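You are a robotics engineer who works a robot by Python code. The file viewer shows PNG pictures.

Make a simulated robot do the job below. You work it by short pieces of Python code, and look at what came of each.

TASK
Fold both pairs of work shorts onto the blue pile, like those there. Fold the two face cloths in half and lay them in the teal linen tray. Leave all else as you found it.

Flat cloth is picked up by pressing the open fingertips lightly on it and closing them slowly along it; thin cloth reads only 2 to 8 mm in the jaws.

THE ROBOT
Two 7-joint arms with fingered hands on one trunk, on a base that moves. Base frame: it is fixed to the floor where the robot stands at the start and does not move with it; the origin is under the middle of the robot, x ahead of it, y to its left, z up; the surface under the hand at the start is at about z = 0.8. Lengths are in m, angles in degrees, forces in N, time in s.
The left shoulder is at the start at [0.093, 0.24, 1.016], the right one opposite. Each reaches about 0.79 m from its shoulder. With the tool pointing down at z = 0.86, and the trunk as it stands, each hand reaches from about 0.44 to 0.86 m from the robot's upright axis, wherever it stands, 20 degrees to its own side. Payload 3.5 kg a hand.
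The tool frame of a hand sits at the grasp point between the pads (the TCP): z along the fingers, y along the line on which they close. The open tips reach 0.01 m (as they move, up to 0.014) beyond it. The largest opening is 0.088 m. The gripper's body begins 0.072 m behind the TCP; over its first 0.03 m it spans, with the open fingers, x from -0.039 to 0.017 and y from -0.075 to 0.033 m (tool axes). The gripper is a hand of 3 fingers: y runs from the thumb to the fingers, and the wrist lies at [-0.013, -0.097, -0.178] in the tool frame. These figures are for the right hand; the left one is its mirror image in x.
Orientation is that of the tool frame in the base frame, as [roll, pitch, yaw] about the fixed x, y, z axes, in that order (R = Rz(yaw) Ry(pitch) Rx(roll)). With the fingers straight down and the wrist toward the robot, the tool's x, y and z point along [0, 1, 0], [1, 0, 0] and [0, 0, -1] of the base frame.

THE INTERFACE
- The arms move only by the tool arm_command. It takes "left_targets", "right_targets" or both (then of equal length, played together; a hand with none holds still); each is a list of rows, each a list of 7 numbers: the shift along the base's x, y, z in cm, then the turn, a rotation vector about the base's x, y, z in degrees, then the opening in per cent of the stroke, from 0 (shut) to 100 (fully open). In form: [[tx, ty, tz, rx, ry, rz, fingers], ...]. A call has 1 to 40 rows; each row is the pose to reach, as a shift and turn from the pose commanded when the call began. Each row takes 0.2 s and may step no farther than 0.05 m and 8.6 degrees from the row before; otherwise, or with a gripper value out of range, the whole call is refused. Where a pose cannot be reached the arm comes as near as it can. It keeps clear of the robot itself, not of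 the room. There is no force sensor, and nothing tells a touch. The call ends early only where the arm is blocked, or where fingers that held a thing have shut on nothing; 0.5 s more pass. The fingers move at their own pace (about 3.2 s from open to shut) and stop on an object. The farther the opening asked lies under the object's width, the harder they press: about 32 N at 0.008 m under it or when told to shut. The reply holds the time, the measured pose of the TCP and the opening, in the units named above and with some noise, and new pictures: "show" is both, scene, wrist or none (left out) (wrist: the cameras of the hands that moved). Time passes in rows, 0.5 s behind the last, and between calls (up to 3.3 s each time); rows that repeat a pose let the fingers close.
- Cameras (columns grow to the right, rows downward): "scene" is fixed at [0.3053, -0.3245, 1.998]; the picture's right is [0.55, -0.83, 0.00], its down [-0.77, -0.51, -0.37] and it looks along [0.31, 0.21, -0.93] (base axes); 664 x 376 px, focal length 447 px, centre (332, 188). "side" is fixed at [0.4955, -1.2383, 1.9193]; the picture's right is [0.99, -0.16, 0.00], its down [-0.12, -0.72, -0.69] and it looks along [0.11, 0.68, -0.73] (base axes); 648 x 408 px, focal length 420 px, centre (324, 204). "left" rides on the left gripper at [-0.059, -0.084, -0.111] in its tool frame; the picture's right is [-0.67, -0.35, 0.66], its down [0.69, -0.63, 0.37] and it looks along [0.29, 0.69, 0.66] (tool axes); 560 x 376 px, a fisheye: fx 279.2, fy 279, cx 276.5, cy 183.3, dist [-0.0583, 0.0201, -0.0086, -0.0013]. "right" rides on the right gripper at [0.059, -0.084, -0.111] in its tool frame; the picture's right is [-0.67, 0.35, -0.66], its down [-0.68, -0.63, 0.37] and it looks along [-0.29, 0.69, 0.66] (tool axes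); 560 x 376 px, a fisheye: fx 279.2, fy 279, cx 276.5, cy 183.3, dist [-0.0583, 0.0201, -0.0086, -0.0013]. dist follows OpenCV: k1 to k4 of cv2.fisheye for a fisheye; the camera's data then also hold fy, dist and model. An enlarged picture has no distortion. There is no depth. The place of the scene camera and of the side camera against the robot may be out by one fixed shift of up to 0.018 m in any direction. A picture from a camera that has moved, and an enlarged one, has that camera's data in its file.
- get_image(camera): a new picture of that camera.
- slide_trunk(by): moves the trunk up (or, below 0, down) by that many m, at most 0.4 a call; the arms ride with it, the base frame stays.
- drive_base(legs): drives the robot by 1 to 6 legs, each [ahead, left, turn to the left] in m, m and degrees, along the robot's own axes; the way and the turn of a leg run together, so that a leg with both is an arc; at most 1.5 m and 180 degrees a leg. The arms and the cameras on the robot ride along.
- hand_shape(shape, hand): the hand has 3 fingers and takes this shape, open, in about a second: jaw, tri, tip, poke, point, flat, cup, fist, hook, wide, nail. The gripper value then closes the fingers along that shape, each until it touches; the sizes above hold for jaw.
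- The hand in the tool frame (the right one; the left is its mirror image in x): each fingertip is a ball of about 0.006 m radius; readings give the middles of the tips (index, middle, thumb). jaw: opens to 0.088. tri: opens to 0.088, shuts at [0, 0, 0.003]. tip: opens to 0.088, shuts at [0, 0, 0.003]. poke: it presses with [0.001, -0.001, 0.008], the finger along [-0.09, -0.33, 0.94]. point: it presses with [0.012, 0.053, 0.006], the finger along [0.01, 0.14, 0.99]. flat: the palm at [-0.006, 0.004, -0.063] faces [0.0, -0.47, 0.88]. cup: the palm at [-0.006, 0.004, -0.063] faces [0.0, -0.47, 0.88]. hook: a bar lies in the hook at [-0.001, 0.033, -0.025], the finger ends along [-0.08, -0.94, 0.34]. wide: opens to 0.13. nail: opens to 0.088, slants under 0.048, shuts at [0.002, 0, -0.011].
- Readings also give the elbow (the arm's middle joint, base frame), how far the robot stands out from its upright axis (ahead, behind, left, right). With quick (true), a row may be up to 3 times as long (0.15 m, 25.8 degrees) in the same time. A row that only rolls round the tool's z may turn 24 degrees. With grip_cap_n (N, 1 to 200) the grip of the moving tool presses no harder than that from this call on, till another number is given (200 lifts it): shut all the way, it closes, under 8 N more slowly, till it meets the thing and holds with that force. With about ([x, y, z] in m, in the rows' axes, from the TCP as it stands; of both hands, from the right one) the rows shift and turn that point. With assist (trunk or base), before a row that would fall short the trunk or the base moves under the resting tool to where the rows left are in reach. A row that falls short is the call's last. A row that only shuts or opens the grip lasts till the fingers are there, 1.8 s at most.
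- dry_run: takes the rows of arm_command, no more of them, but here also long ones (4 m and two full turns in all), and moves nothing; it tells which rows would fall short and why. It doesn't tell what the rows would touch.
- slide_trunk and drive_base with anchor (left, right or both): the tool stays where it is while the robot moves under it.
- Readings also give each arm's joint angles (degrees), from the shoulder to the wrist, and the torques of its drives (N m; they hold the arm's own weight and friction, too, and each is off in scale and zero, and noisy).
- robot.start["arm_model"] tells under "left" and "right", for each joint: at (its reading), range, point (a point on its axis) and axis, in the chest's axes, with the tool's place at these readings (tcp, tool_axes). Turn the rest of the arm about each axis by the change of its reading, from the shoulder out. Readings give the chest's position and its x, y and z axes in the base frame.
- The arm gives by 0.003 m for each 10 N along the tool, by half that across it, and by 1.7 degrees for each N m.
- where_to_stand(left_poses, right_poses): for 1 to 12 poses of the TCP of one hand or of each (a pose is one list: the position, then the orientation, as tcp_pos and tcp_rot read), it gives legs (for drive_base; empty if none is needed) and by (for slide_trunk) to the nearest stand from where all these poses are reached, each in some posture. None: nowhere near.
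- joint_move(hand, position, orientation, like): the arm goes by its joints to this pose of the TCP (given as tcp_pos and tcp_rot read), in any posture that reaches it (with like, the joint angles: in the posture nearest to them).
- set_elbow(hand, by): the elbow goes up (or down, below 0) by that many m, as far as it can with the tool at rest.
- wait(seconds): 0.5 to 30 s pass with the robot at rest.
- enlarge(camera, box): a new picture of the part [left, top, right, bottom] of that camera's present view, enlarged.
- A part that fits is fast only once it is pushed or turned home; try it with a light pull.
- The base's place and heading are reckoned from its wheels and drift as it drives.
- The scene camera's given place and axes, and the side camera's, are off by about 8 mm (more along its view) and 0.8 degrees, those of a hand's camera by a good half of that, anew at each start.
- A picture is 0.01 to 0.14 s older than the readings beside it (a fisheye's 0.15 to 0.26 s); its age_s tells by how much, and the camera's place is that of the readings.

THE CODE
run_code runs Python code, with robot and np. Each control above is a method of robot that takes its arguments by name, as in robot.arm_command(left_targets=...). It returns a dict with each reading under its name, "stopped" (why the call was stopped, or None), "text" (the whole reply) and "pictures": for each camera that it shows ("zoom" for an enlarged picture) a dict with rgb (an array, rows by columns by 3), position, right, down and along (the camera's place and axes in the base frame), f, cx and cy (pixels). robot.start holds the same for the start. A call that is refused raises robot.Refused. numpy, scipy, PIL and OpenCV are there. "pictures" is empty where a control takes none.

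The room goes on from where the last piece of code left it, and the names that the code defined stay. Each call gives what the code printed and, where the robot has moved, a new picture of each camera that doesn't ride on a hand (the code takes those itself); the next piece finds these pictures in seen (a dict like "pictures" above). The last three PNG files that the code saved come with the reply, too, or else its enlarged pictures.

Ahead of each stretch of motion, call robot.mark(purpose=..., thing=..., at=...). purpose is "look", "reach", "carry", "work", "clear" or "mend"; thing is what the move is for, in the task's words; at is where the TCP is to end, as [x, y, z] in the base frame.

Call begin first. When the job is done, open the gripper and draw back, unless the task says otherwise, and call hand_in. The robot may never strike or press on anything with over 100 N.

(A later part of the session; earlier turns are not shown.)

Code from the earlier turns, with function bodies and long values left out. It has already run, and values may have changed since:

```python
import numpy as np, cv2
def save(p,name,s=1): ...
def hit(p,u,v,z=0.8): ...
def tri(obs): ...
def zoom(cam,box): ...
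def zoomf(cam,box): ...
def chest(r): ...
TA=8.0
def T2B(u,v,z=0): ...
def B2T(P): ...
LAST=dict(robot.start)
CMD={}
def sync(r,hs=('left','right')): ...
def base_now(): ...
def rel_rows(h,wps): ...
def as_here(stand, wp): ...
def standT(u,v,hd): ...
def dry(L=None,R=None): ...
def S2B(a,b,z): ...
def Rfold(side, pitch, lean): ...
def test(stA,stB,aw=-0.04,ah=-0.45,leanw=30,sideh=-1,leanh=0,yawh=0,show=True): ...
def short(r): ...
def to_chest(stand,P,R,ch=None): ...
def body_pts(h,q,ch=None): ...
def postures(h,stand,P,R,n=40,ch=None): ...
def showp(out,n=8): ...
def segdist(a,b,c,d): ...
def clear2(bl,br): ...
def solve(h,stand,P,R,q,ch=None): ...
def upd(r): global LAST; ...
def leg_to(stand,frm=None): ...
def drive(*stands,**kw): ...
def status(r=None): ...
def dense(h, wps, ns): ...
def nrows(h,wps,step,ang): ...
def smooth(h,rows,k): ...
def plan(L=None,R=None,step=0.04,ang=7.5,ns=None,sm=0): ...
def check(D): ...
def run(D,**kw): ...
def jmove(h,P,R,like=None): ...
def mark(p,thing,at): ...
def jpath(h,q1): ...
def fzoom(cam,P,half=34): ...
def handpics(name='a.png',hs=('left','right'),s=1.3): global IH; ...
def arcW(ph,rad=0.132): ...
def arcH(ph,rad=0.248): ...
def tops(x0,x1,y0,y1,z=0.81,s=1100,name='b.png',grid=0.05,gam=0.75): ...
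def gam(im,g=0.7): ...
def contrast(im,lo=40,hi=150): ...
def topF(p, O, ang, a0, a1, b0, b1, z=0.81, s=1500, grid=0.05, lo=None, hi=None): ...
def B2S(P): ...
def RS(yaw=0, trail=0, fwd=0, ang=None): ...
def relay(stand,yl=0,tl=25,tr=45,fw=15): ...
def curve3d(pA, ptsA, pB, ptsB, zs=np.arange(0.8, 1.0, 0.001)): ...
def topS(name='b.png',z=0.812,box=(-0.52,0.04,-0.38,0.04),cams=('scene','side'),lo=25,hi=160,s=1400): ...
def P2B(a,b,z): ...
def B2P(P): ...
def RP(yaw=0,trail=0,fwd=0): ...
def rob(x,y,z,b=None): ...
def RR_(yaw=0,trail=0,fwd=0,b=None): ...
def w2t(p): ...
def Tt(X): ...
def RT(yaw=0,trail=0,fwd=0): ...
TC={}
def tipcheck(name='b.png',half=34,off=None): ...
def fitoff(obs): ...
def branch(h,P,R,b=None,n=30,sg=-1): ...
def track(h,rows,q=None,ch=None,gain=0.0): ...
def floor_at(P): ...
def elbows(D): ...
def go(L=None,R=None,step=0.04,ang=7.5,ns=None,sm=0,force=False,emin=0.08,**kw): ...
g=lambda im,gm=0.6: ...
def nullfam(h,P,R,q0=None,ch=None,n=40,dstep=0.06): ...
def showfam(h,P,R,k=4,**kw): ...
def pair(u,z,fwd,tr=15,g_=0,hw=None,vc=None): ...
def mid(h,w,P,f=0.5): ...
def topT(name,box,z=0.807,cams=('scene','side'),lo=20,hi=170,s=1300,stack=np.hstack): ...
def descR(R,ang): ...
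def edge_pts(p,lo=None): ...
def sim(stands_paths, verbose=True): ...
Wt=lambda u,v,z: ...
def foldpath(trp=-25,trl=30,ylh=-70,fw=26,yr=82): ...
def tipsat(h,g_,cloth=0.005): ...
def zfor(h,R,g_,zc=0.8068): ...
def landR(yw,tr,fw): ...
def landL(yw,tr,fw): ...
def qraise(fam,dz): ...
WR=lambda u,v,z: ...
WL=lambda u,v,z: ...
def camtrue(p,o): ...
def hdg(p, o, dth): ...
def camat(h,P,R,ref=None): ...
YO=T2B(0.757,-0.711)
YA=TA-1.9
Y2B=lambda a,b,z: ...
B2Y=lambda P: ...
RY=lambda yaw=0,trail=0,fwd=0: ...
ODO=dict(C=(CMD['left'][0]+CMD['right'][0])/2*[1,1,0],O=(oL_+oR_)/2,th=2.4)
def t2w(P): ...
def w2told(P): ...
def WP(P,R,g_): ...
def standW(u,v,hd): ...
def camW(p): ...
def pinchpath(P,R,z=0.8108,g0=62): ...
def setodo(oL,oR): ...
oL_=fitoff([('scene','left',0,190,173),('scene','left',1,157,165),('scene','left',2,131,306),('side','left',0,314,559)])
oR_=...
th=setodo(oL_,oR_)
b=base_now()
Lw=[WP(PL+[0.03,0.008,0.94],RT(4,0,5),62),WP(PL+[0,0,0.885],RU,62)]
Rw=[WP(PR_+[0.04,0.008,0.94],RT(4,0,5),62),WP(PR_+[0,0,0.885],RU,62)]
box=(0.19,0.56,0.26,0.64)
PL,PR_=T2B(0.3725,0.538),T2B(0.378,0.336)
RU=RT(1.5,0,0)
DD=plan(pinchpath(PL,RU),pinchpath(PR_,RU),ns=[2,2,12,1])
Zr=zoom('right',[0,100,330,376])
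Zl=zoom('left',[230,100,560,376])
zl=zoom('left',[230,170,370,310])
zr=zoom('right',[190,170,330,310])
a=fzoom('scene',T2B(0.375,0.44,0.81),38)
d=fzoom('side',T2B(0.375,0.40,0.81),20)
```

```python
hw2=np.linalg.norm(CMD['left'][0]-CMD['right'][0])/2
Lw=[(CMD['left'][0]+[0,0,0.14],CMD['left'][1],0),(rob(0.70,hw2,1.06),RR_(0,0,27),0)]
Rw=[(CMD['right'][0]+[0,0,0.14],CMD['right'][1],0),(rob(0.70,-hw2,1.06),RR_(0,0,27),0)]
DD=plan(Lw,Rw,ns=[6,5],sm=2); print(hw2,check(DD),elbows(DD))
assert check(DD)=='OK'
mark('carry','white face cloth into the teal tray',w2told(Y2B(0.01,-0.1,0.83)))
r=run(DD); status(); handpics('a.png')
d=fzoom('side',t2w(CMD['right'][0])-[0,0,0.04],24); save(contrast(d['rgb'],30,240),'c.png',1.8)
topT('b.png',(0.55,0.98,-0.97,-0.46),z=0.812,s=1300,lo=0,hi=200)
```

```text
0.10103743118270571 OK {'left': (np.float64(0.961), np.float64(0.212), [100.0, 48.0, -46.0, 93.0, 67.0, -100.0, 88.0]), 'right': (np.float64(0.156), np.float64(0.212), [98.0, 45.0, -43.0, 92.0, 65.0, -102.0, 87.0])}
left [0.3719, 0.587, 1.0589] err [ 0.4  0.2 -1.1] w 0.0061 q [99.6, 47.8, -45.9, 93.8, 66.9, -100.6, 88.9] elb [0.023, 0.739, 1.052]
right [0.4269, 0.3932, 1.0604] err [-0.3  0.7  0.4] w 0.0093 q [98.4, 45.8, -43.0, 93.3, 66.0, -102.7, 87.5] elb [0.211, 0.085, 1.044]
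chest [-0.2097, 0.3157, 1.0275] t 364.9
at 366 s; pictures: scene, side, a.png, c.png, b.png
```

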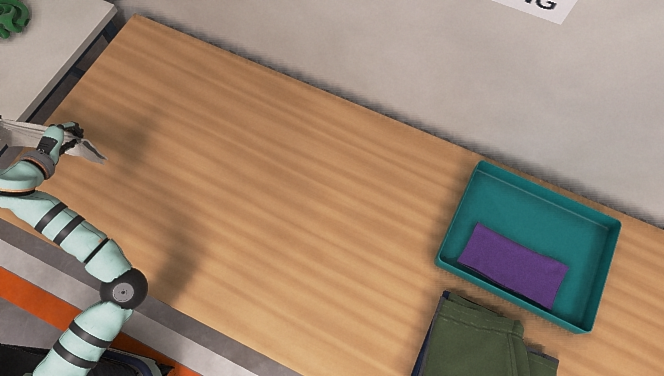

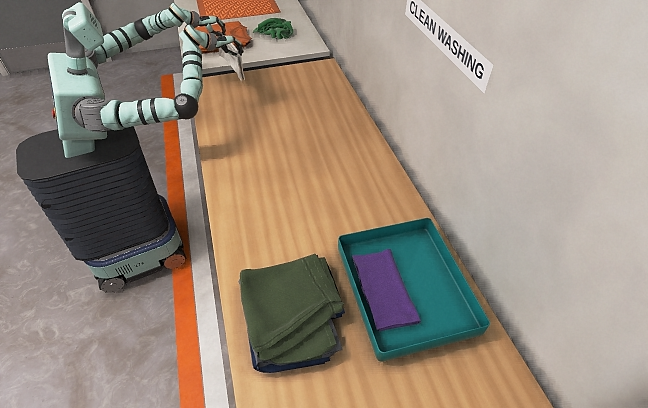

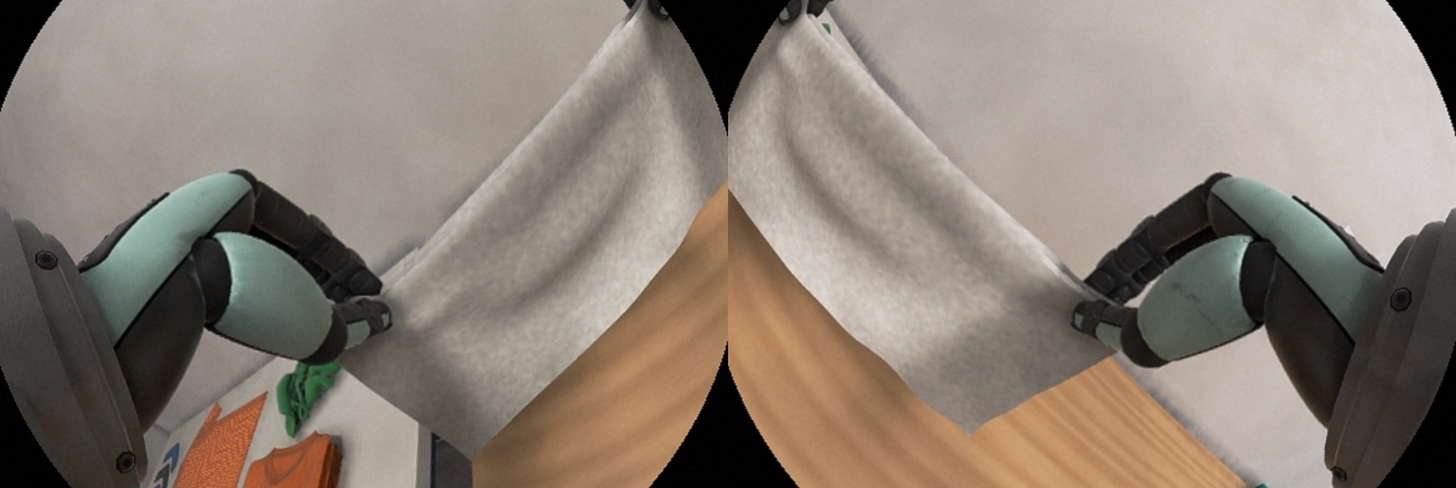

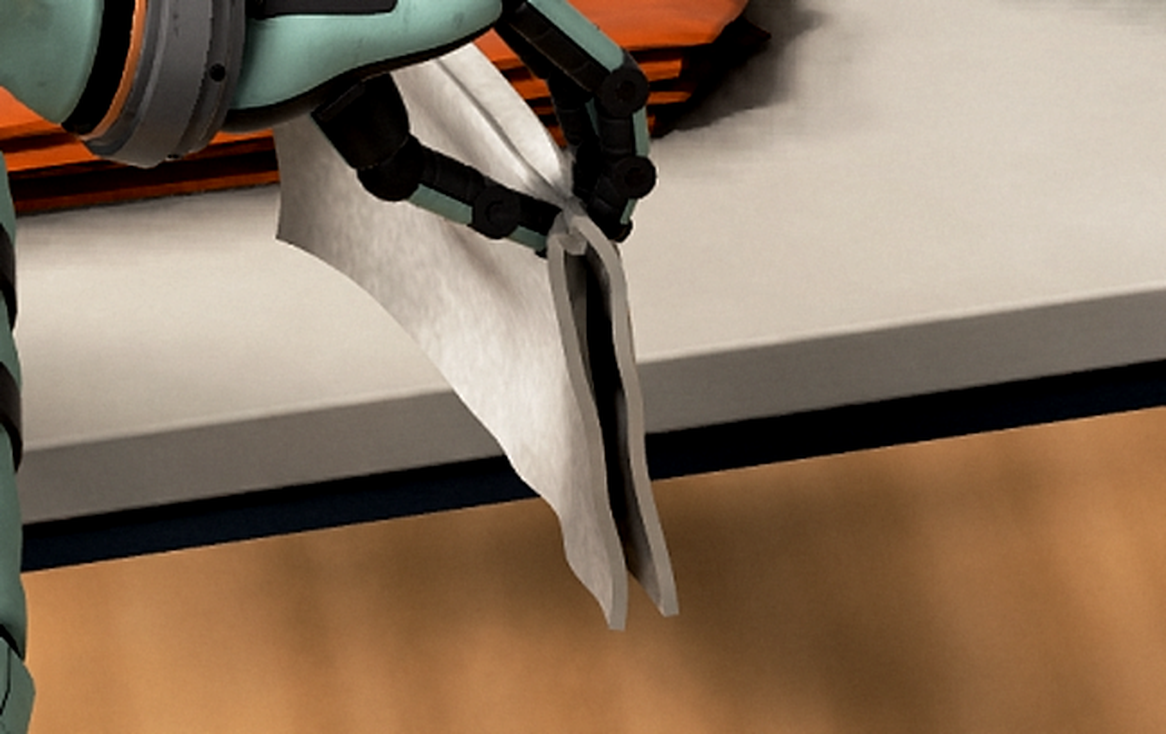

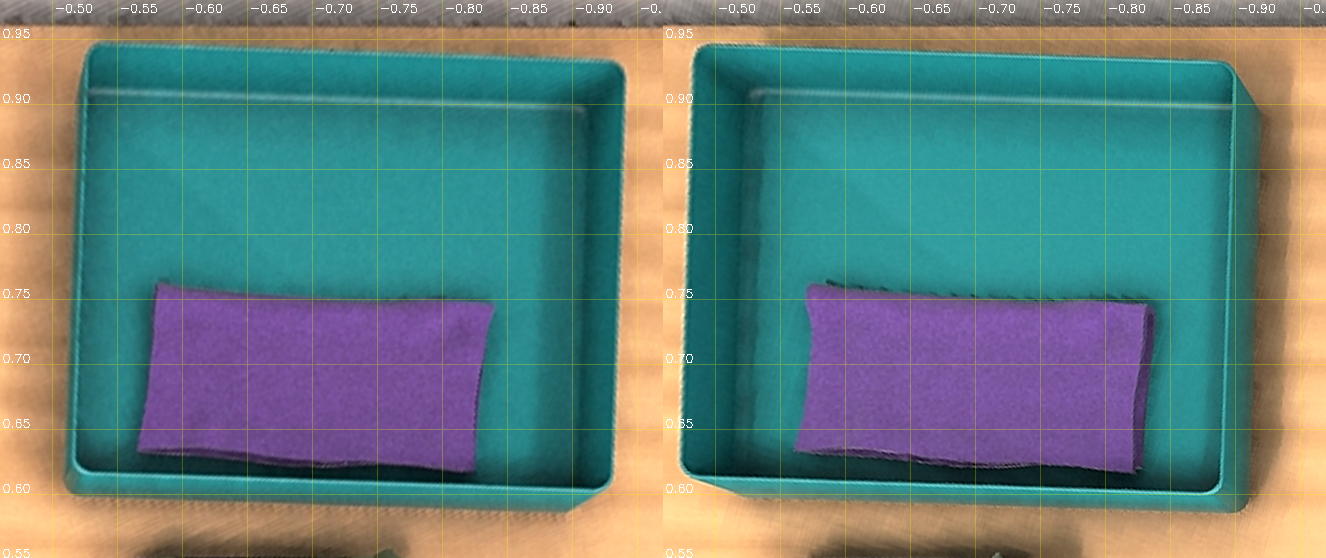

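```python
for ub in(-0.045,-0.03):
    st=standW(ub,-0.690,-1.9)
    for a,z,f,yw in((0.105,0.93,50,0),(0.105,0.93,60,0),(0.115,0.93,55,8),(0.125,0.93,55,8),(0.125,0.93,65,8)):
        L=[as_here(st,WP(Y2B(a,hw2+0.008,z),RY(-yw,0,f),0))]; R_=[as_here(st,WP(Y2B(a,-hw2+0.008,z),RY(yw,0,f),0))]
        rr=dry(L,R_); print(ub,a,z,f,yw,short(rr))
print(rr['text'][:1500])
print({k:v for k,v in LAST.items() if 'trunk' in k or 'chest' in k})
```

```text
-0.045 0.105 0.93 50 0 L:row 1 [the arm is stretched; short by 0.006 m and 1.0 degrees] R:row 1 [the arm is stretched; short by 0.013 m and 1.0 degrees]
-0.045 0.105 0.93 60 0 L:row 1 [the arm is stretched; short by 0.006 m and 1.0 degrees] R:row 1 [the arm is stretched; short by 0.013 m and 2.0 degrees]
-0.045 0.115 0.93 55 8 L:row 1 [the arm is stretched; short by 0.016 m and 2.0 degrees] R:row 1 [the arm is stretched; short by 0.021 m and 2.0 degrees]
-0.045 0.125 0.93 55 8 L:row 1 [the arm is stretched; short by 0.026 m and 3.0 degrees] R:row 1 [the arm is stretched; short by 0.032 m and 4.0 degrees]
-0.045 0.125 0.93 65 8 L:row 1 [the arm is stretched; short by 0.029 m and 4.0 degrees] R:row 1 [the arm is stretched; short by 0.033 m and 5.0 degrees]
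-0.03 0.105 0.93 50 0 OK
-0.03 0.105 0.93 60 0 OK
-0.03 0.115 0.93 55 8 R:row 1 [the arm is stretched; short by 0.006 m and 1.0 degrees]
-0.03 0.125 0.93 55 8 L:row 1 [the arm is stretched; short by 0.01 m and 1.0 degrees] R:row 1 [the arm is stretched; short by 0.017 m and 2.0 degrees]
-0.03 0.125 0.93 65 8 L:row 1 [the arm is stretched; short by 0.013 m and 2.0 degrees] R:row 1 [the arm is stretched; short by 0.019 m and 3.0 degrees]
left hand would fall short: row 1 (row 1: the arm is stretched; short by 0.013 m and 2.0 degrees; the last pose is in reach with the trunk moved by -0.1 m; with assist the robot looks for a place from which the rows are in reach)
right hand would fall short: row 1 (row 1: the arm is stretched; short by 0.019 m and 3.0 degrees; the last pose is in reach with the trunk moved by -0.1 m; with assist the robot looks for a place from which the rows are in reach)
left fingertips at the last pose, as now bent (base frame): [[0.58, 0.657, 0.938], [0.578, 0.668, 0.938], [0.571, 0.66, 0.926]]
right fingertips at the last pose, as now bent (base frame): [[0.634, 0.469, 0.94], [0.637, 0.459, 0.94], [0.627, 0.463, 0.928]]
{'trunk travel left (down, up)': [-0.116, 0.339], 'chest position': [-0.2097, 0.3157, 1.0275], 'chest axes': [[0.9172, 0.2603, -0.3017], [-0.2731, 0.962, 0.0], [0.2903, 0.0824, 0.9534]]}
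at 366 s; pictures: scene, side
```

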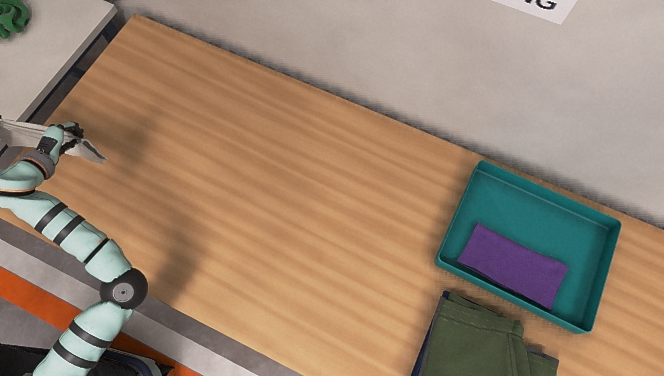

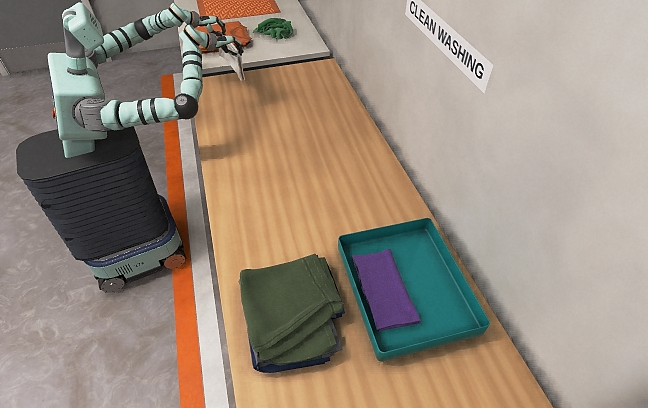

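```python
st=standW(-0.135,-0.70,-1.9)
r=drive(st); status()
OFF=(CMD['left'][0]+CMD['right'][0])/2-t2w((CMD['left'][0]+CMD['right'][0])/2); OFF[2]=0
tipcheck('b.png'); handpics('a.png'); print(OFF)
zs=zoomf('side',[60,230,300,408]); save(g(zs['rgb'],0.5),'c.png',1.8)
```

```text
base [-0.0793, -0.7086, 2.9] t 371.8
left [0.6157, -0.5707, 1.0592] err [0. 0. 0.] w 0.0061 q [99.6, 47.9, -45.9, 94.0, 67.0, -100.7, 88.9] elb [0.311, -0.344, 1.052]
right [0.6256, -0.7726, 1.0609] err [0. 0. 0.] w 0.0093 q [98.4, 45.8, -43.0, 93.3, 66.1, -102.7, 87.5] elb [0.346, -1.025, 1.044]
chest [-0.0117, -0.7035, 1.0276] t 371.8
[-0.0308 -0.0502  0.    ]
at 373 s; pictures: scene, side, b.png, a.png, c.png
```

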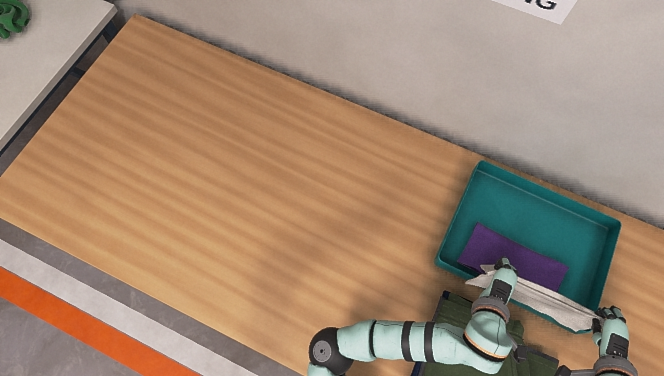

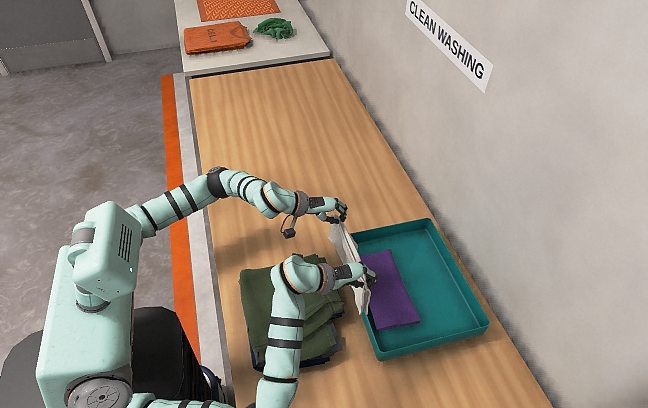

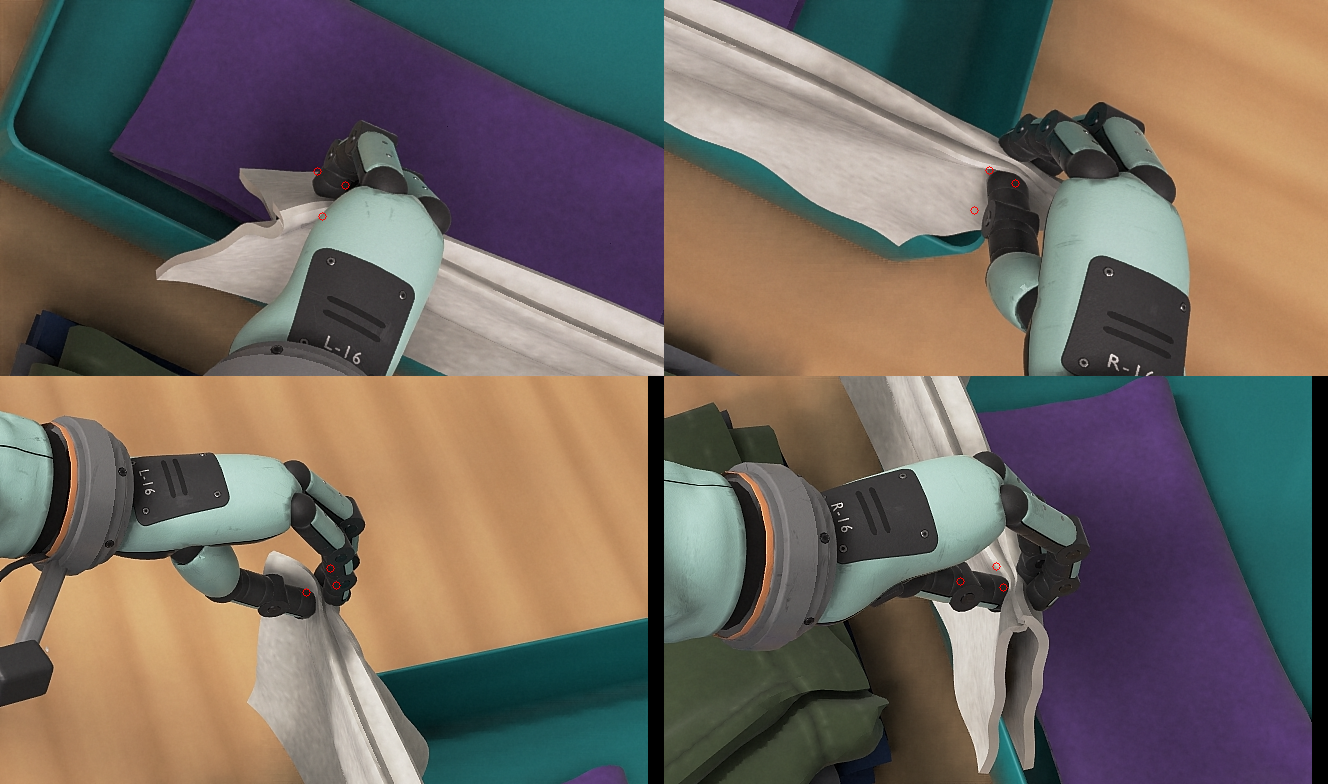

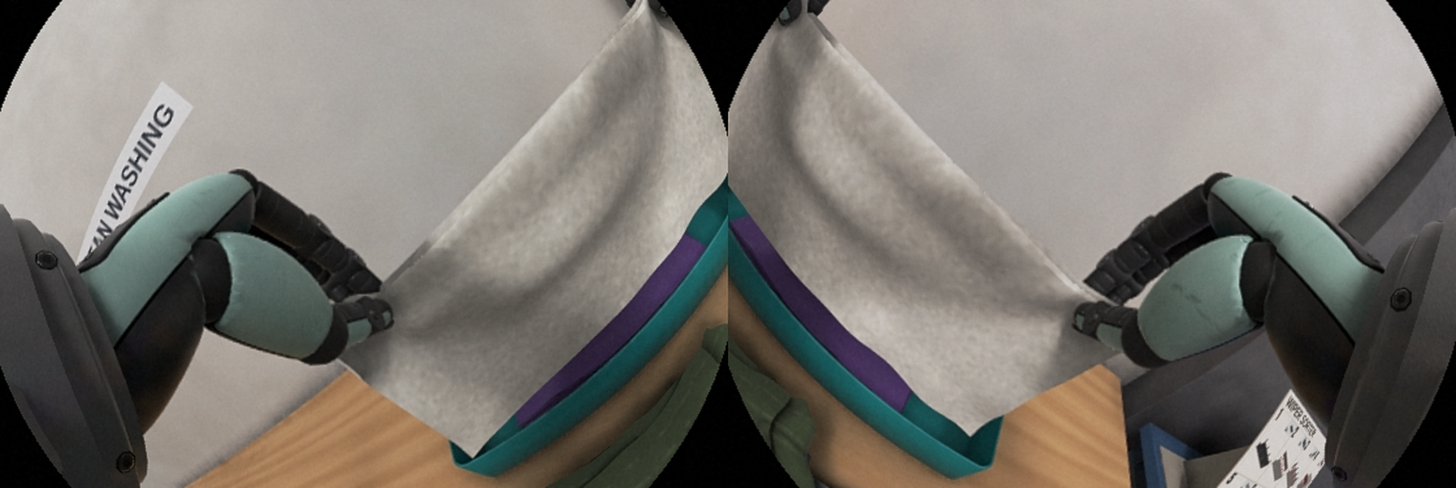

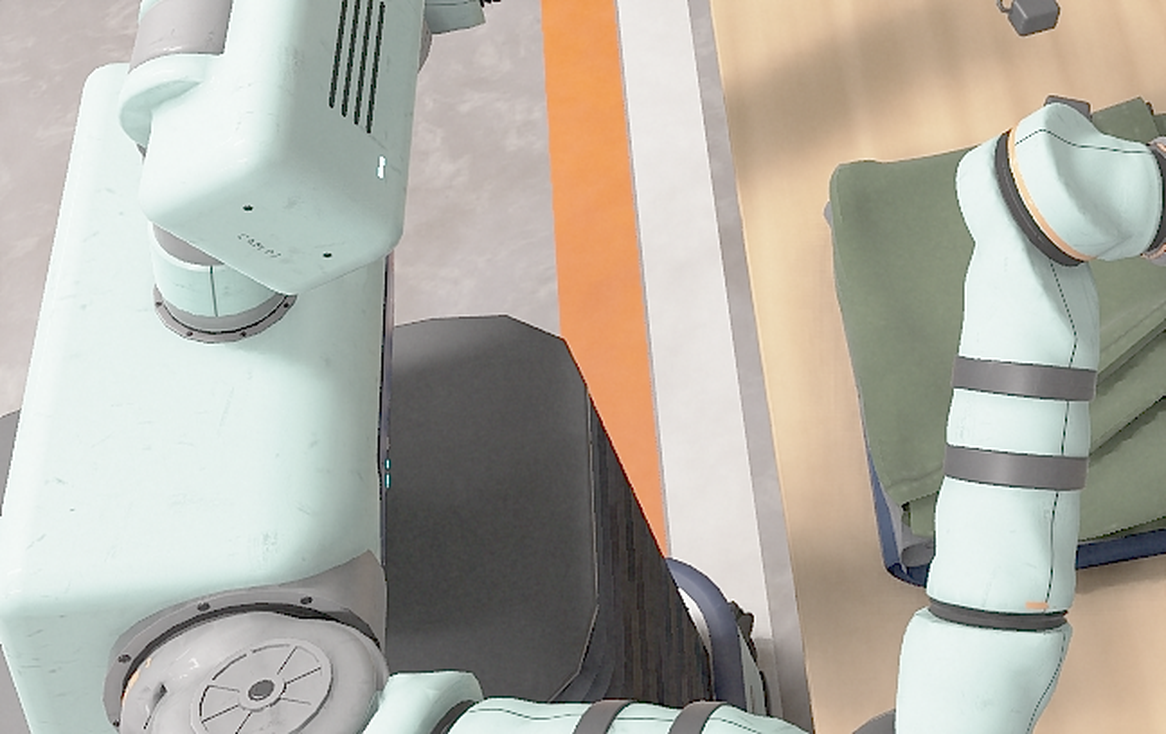

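```python
oL_=fitoff([('side','left',0,338,593),('side','left',2,303,603),('scene','left',1,328,184)])
oR_=fitoff([('side','right',1,1038,598),('side','right',2,995,590),('scene','right',2,1003,185),('scene','right',0,1015,146)])
th=setodo(oL_,oR_); ODO['th']=th
b=base_now(); bt=B2T(t2w([b[0],b[1],0])); print('true base',bt,b[2]+th-TA)
for z in(0.65,0.72,0.8): print(z,[B2T(hit(zs,u/1.8,v/1.8,z)).round(3) for u,v in((587,385),(598,605))])
for h in CMD: print(h,B2Y(t2w(CMD[h][0])).round(4))
X,e=tri([(TC['scene','right'][0],899-664,245),(TC['side','right'][0],985-664,770-376)]); print('right near corner',B2Y(X).round(4),np.round(e,4))
X,e=tri([(TC['scene','left'][0],157,277),(TC['side','left'][0],248,703-376)]); print('left near corner',B2Y(X).round(4),np.round(e,4))
Zr=zoom('right',[0,100,400,376]); Zl=zoom('left',[160,100,560,376])
save(np.hstack([topF(camW(p),YO,YA,-0.25,0.05,-0.25,0.25,z=0.859,s=1300) for p in (Zl,Zr)]),'a.png')
Zb=zoom('right',[0,250,150,376]); save(g(Zb['rgb'],0.5),'b.png',1.2)
```

```text
[-0.0293 -0.0446] [-3.  1.  1. -1.  1. -1.]
[-0.044  -0.0447] [ 1. -3.  1. -1. -1.  2.  2.  1.]
heading by hands 4.152889085880887
true base [-0.1372 -0.7023  0.    ] -0.9471109141191132
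0.65 [array([ 0.059, -0.551,  0.65 ]), array([ 0.056, -0.729,  0.65 ])]
0.72 [array([ 0.074, -0.593,  0.72 ]), array([ 0.071, -0.76 ,  0.72 ])]
0.8 [array([ 0.09, -0.64,  0.8 ]), array([ 0.087, -0.796,  0.8  ])]
left [-0.1947  0.0933  1.0592]
right [-0.1917 -0.1088  1.0609]
right near corner [-0.1988 -0.1299  0.9518] [0.0003 0.0003]
left near corner [-0.2136  0.126   0.95  ] [0.0005 0.0005]
at 373 s; pictures: a.png, b.png
```

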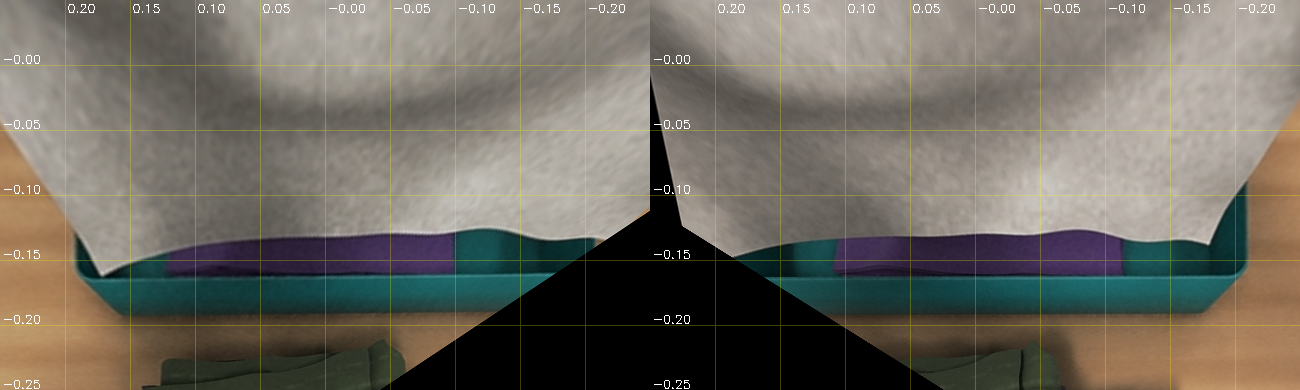

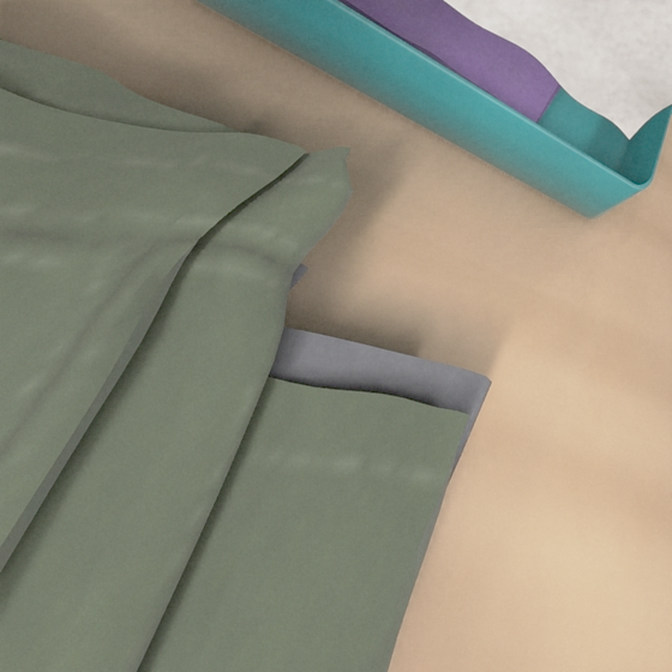

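```python
st=standW(-0.026,-0.680,-1.9)
r=drive(st); b=base_now(); print('true base',B2T(t2w([b[0],b[1],0])),b[2]+ODO['th']-TA); status()
bc=0.008
for a,z,f in((0.105,0.925,52),(0.11,0.925,52),(0.115,0.925,52),(0.12,0.925,52),(0.115,0.925,58),(0.115,0.94,52)):
    print(a,z,f,short(dry([WP(Y2B(a,hw2+bc,z),RY(0,0,f),0)],[WP(Y2B(a,-hw2+bc,z),RY(0,0,f),0)])))
OFF=(CMD['left'][0]+CMD['right'][0])/2-t2w((CMD['left'][0]+CMD['right'][0])/2); OFF[2]=0
tipcheck('b.png')
```

```text
base [0.0329, -0.6796, 1.8] t 374.6
true base [-0.0233 -0.6809  0.    ] -2.047110914119113
left [0.7295, -0.5545, 1.0572] err [0. 0. 0.] w 0.0061 q [99.6, 47.9, -45.9, 93.9, 67.0, -100.7, 88.9] elb [0.426, -0.322, 1.052]
right [0.7357, -0.7562, 1.0589] err [0. 0. 0.] w 0.0093 q [98.4, 45.7, -43.1, 93.2, 66.1, -102.7, 87.5] elb [0.45, -1.002, 1.044]
chest [0.0994, -0.6763, 1.0273] t 374.6
0.105 0.925 52 OK
0.11 0.925 52 OK
0.115 0.925 52 OK
0.12 0.925 52 R:row 1 [the arm is stretched; short by 0.004 m and 0.0 degrees]
0.115 0.925 58 OK
0.115 0.94 52 OK
at 376 s; pictures: scene, side, b.png
```

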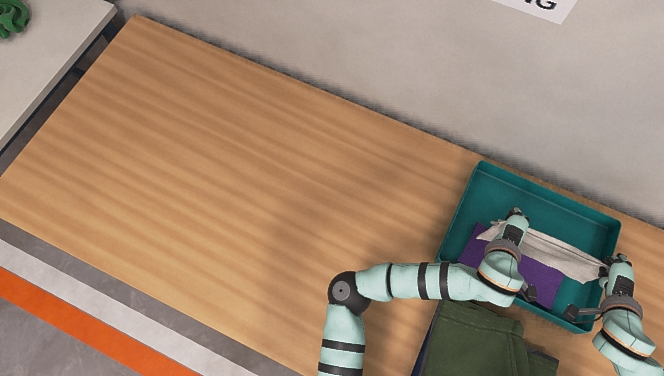

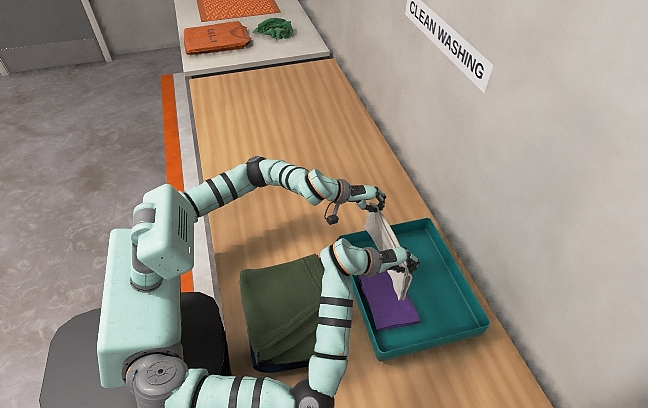

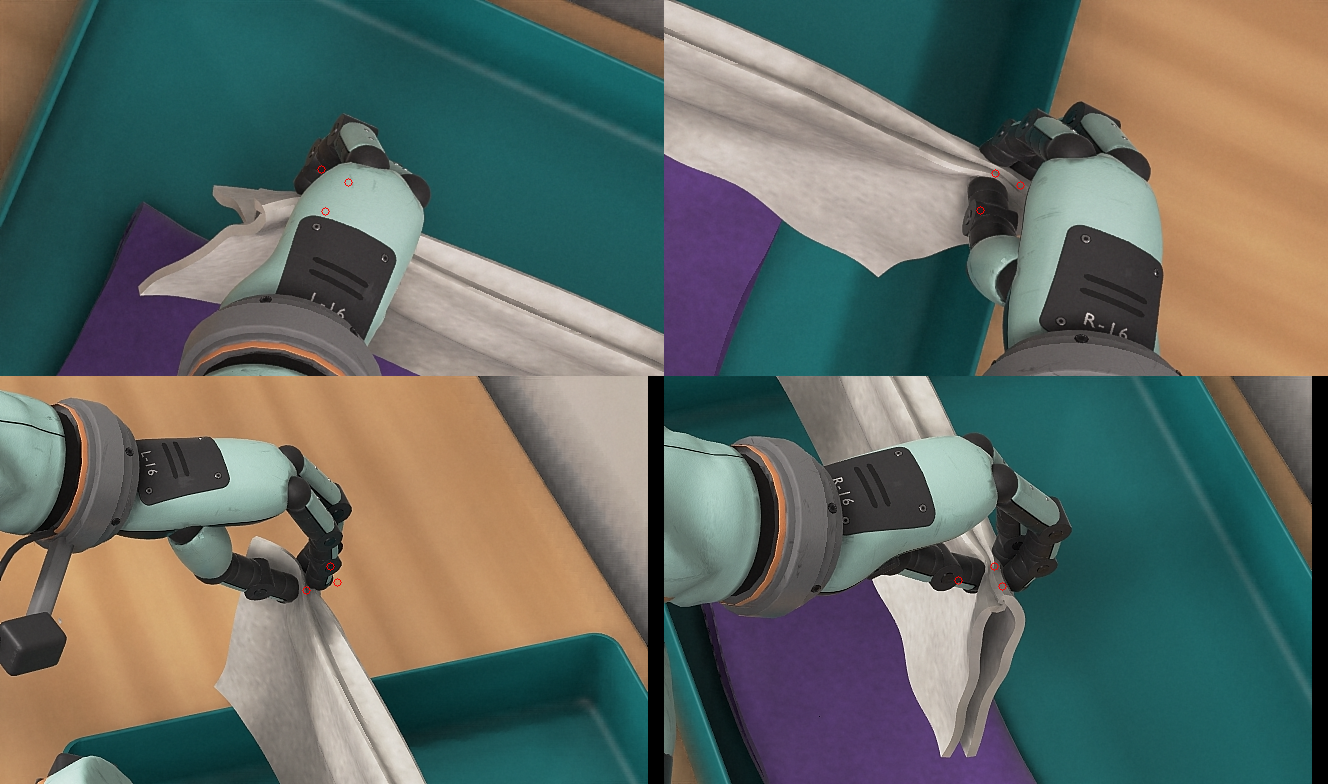

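```python
layF=[(0.02,1.01,40),(0.110,0.948,52),(0.111,0.914,48),(0.075,0.877,37),(0.04,0.851,28),(0.014,0.836,23)]
Lw=[WP(Y2B(a,hw2+bc,z),RY(0,0,f),0) for a,z,f in layF]; Rw=[WP(Y2B(a,-hw2+bc,z),RY(0,0,f),0) for a,z,f in layF]
DD=plan(Lw,Rw,ns=[4,4,2,3,3,2]); print(check(DD),elbows(DD))
def boxd(p,lo,hi): return np.linalg.norm(np.maximum(np.maximum(np.array(lo)-p,p-np.array(hi)),0))
for h in DD:
    out=[]
    for x in track(h,DD[h]):
        bp=np.array([B2T(t2w(p)) for p in body_pts(h,x[0],chest(LAST))])
        pts=np.vstack([np.linspace(bp[0],bp[1],8),np.linspace(bp[1],bp[2],10)])
        d1=min(min(boxd(p,(0.275,-0.82,0.8),(0.535,-0.56,0.90)),boxd(p,(0.275,-0.885,0.8),(0.50,-0.56,0.875))) for p in pts)
        d2=min(boxd(p,(0.595,-0.915,0.8),(0.605,-0.51,0.86)) for p in np.vstack([pts,np.linspace(bp[2],bp[3],3)]))
        out.append((round(float(d1),3),round(float(d2),3),int(np.degrees(x[0][3]))))
    print(h,out)
```

```text
OK {'left': (np.float64(0.089), np.float64(0.066), [86.0, 35.0, -56.0, 65.0, 40.0, -63.0, 77.0]), 'right': (np.float64(0.092), np.float64(0.066), [86.0, 32.0, -54.0, 63.0, 39.0, -64.0, 76.0])}
left [(0.205, 0.269, 89), (0.199, 0.25, 85), (0.183, 0.231, 80), (0.167, 0.211, 74), (0.147, 0.188, 68), (0.128, 0.166, 60), (0.11, 0.144, 50), (0.091, 0.123, 34), (0.084, 0.115, 31), (0.077, 0.107, 27), (0.077, 0.105, 36), (0.077, 0.104, 42), (0.077, 0.103, 47), (0.075, 0.103, 51), (0.074, 0.103, 54), (0.074, 0.102, 57), (0.072, 0.1, 61), (0.071, 0.095, 64)]
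right [(0.184, 0.271, 88), (0.177, 0.251, 84), (0.171, 0.232, 79), (0.165, 0.213, 73), (0.149, 0.19, 66), (0.129, 0.166, 58), (0.112, 0.144, 48), (0.094, 0.123, 30), (0.086, 0.115, 27), (0.079, 0.107, 22), (0.08, 0.105, 33), (0.079, 0.104, 39), (0.077, 0.102, 44), (0.076, 0.102, 49), (0.076, 0.102, 52), (0.076, 0.101, 55), (0.073, 0.097, 59), (0.07, 0.09, 62)]
at 377 s; pictures: scene, side
```

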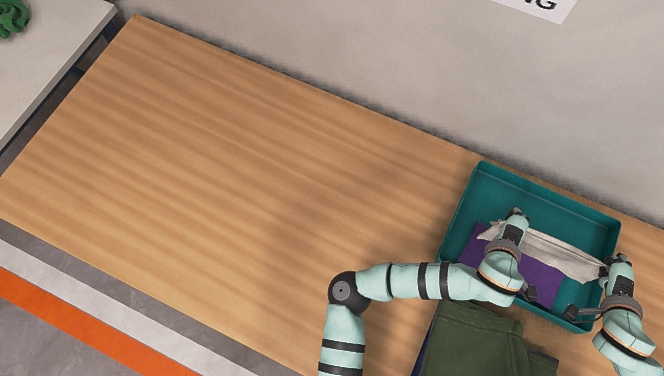

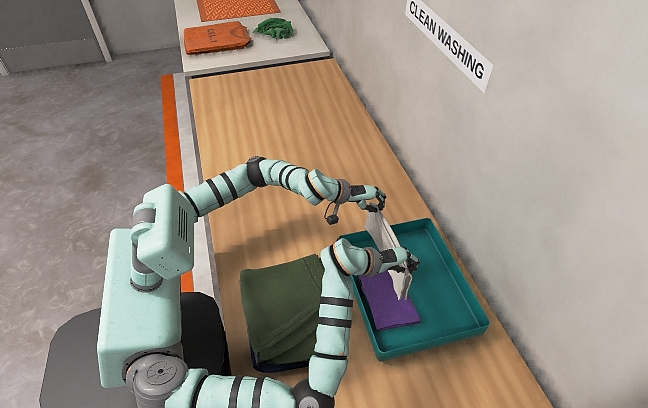

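```python
mark('carry','white face cloth into the teal tray',Rw[-1][0])
r=run({h:DD[h][:10] for h in DD}); status(); handpics('a.png')
zs=zoomf('side',[215,190,505,400]); save(g(zs['rgb']),'c.png',2)
zc=zoomf('scene',[425,145,664,345]); save(g(zc['rgb']),'b.png',1.6)
```

```text
left [0.9185, -0.5457, 0.9151] err [-2.2 -1.1  1.1] w 0.0038 q [94.7, 22.6, -56.2, 33.0, -2.7, -32.7, 91.5] elb [0.447, -0.44, 0.981]
right [0.9291, -0.7458, 0.914] err [1.5 0.7 0. ] w 0.0093 q [96.8, 18.1, -54.8, 24.4, -7.8, -27.9, 92.3] elb [0.458, -0.866, 0.987]
chest [0.0983, -0.6764, 1.0279] t 380.1
at 381 s; pictures: scene, side, a.png, c.png, b.png
```

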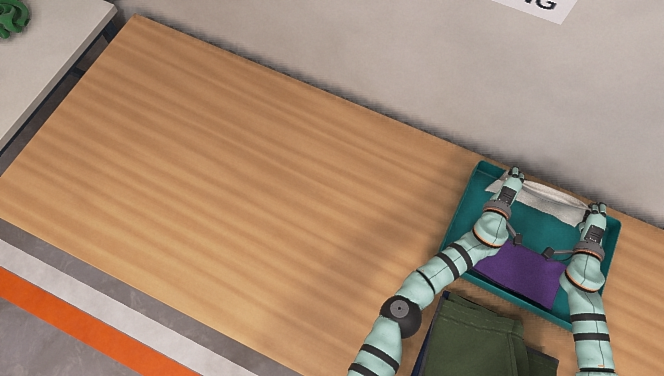

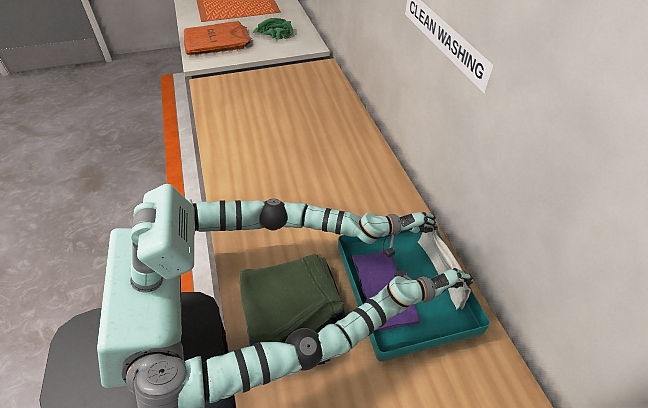

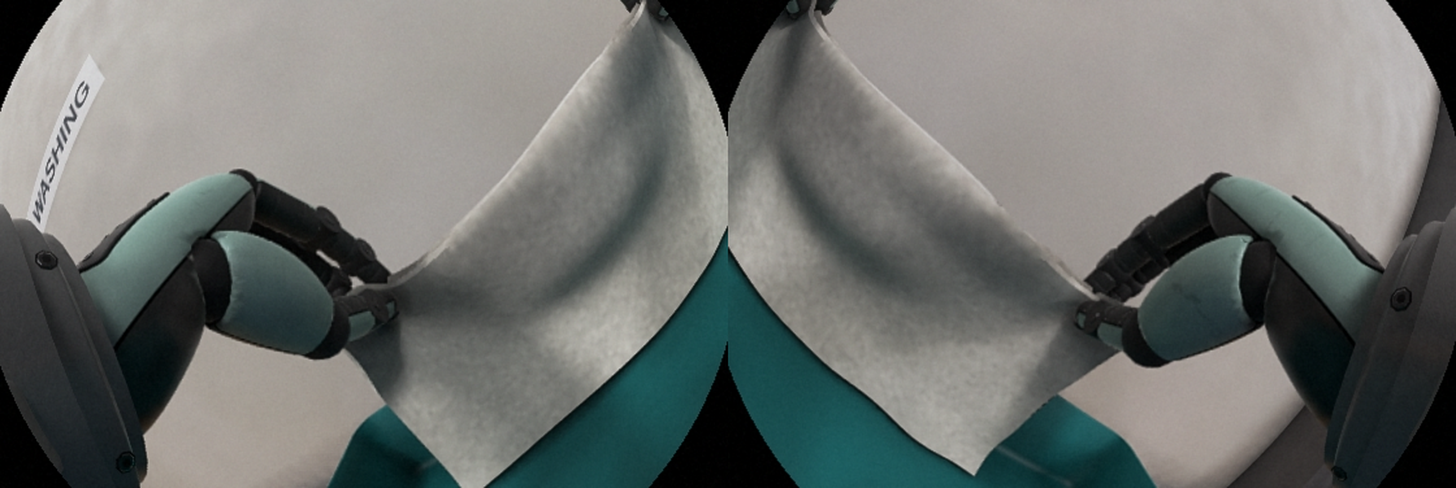

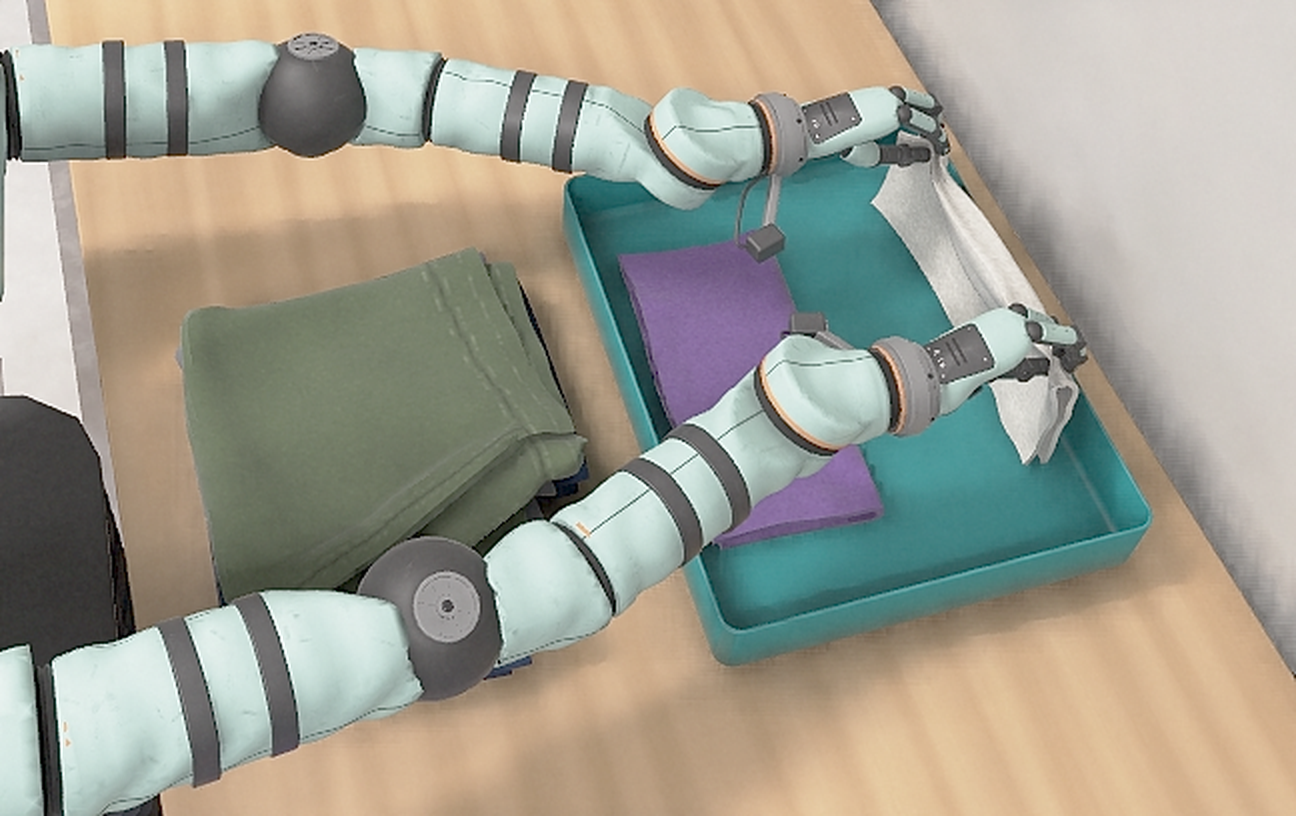

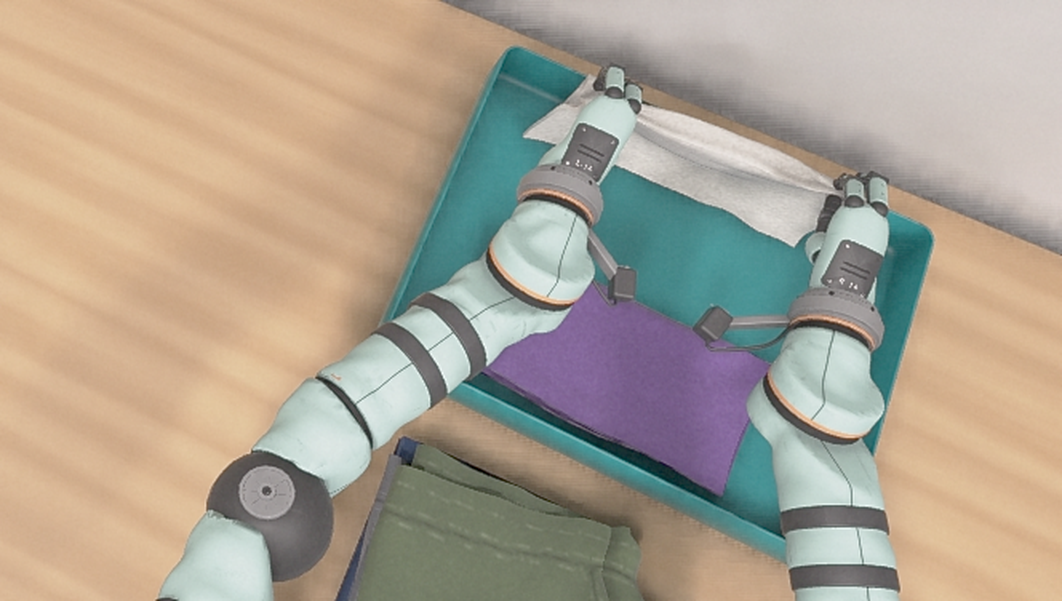

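```python
status()
for h in DD:
    print(h, len(DD[h]))
print(DD['left'][10:])
```

```text
left [0.9185, -0.5457, 0.9151] err [-2.2 -1.1  1.1] w 0.0038 q [94.7, 22.6, -56.2, 33.0, -2.7, -32.7, 91.5] elb [0.447, -0.44, 0.981]
right [0.9291, -0.7458, 0.914] err [1.5 0.7 0. ] w 0.0093 q [96.8, 18.1, -54.8, 24.4, -7.8, -27.9, 92.3] elb [0.458, -0.866, 0.987]
chest [0.0983, -0.6764, 1.0279] t 380.1
left 18
right 18
[(array([ 0.9087, -0.545 ,  0.9017]), array([[-0.034 ,  0.7149,  0.6984],
       [ 0.9994,  0.0243,  0.0237],
       [-0.    ,  0.6988, -0.7153]]), 0.0), (array([ 0.8967, -0.5454,  0.8893]), array([[-0.034 ,  0.7581,  0.6513],
       [ 0.9994,  0.0258,  0.0221],
       [-0.    ,  0.6517, -0.7585]]), 0.0), (array([ 0.8847, -0.5458,  0.877 ]), array([[-0.034 ,  0.7982,  0.6015],
       [ 0.9994,  0.0271,  0.0204],
       [-0.    ,  0.6018, -0.7986]]), 0.0), (array([ 0.8731, -0.5462,  0.8683]), array([[-0.034 ,  0.8286,  0.5589],
       [ 0.9994,  0.0282,  0.019 ],
       [ 0.    ,  0.5592, -0.829 ]]), 0.0), (array([ 0.8614, -0.5466,  0.8597]), array([[-0.034 ,  0.8567,  0.5147],
       [ 0.9994,  0.0291,  0.0175],
       [ 0.    ,  0.515 , -0.8572]]), 0.0), (array([ 0.8498, -0.547 ,  0.851 ]), array([[-0.034 ,  0.8824,  0.4692],
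       [ 0.9994,  0.03  ,  0.016 ],
       [ 0.    ,  0.4695, -0.8829]]), 0.0), (array([ 0.8368, -0.5474,  0.8435]), array([[-0.034 ,  0.9021,  0.4303],
       [ 0.9994,  0.0307,  0.0146],
       [ 0.    ,  0.4305, -0.9026]]), 0.0), (array([ 0.8238, -0.5479,  0.836 ]), array([[-0.034 ,  0.92  ,  0.3905],
       [ 0.9994,  0.0313,  0.0133],
       [ 0.    ,  0.3907, -0.9205]]), 0.0)]
at 381 s; pictures: none, as the robot has not moved
```

```python
p=zoomf('side',[325,205,505,370]); save(p['rgb'],'a.png',1)
handpics('c.png')
```

```text
at 381 s; pictures: a.png, c.png
```

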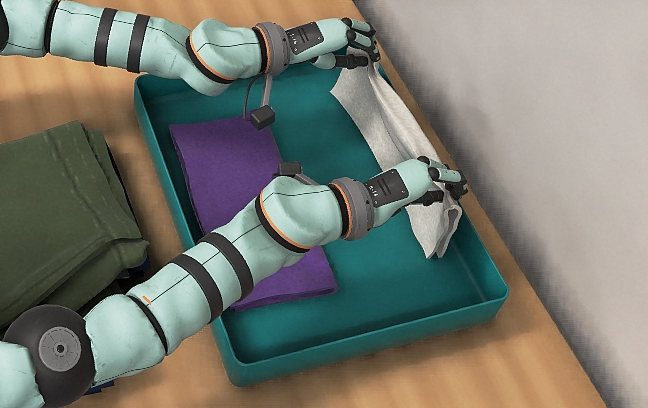

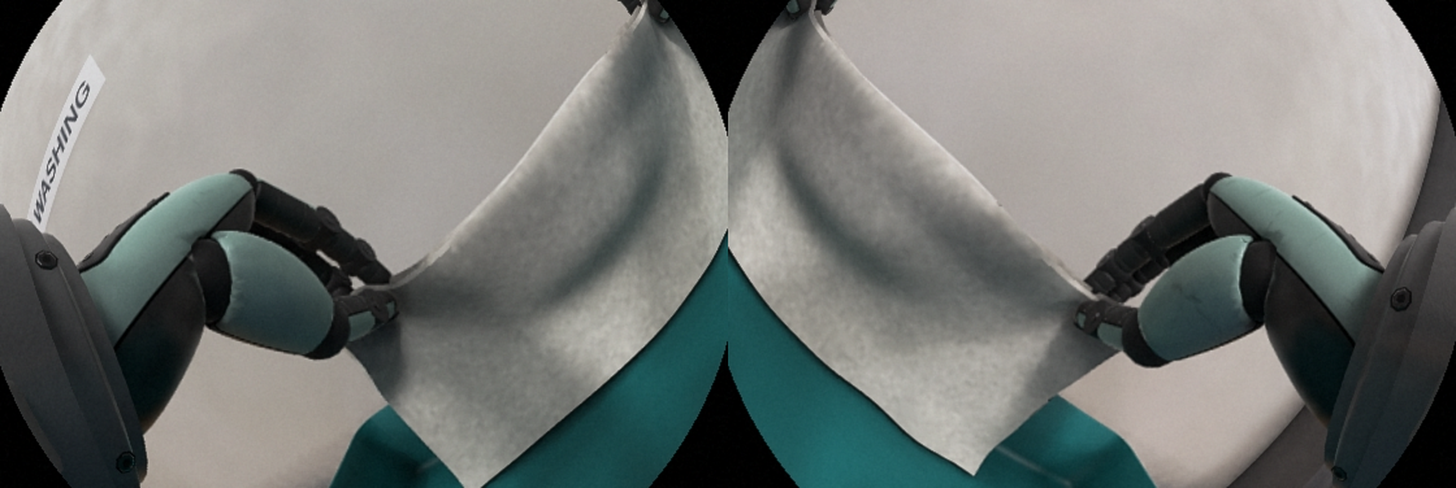

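```python
rest={h:DD[h][10:] for h in DD}
print(check(rest), elbows(rest))
mark('carry','white face cloth',(rest['left'][-1][0]+rest['right'][-1][0])/2)
r=run(rest); status()
p=zoomf('side',[325,205,505,370]); save(p['rgb'],'a.png',1.4)
handpics('c.png')
topT('b.png',(0.55,0.98,-0.97,-0.46),z=0.812,s=1300,lo=0,hi=200)
```

```text
OK {'left': (np.float64(0.081), np.float64(0.066), [85.0, 34.0, -53.0, 64.0, 39.0, -63.0, 75.0]), 'right': (np.float64(0.141), np.float64(0.066), [84.0, 30.0, -49.0, 62.0, 37.0, -64.0, 73.0])}
left [0.822, -0.5491, 0.8374] err [-1.8 -1.2  1.4] w 0.0032 q [85.4, 34.5, -54.3, 66.2, 39.7, -64.8, 76.9] elb [0.431, -0.365, 0.953]
right [0.8294, -0.7499, 0.8369] err [-1.2 -0.1  0.9] w 0.009 q [84.7, 31.8, -51.1, 64.6, 37.8, -65.4, 75.1] elb [0.449, -0.956, 0.946]
chest [0.0981, -0.6766, 1.0275] t 383.5
at 383 s; pictures: scene, side, a.png, c.png, b.png
```

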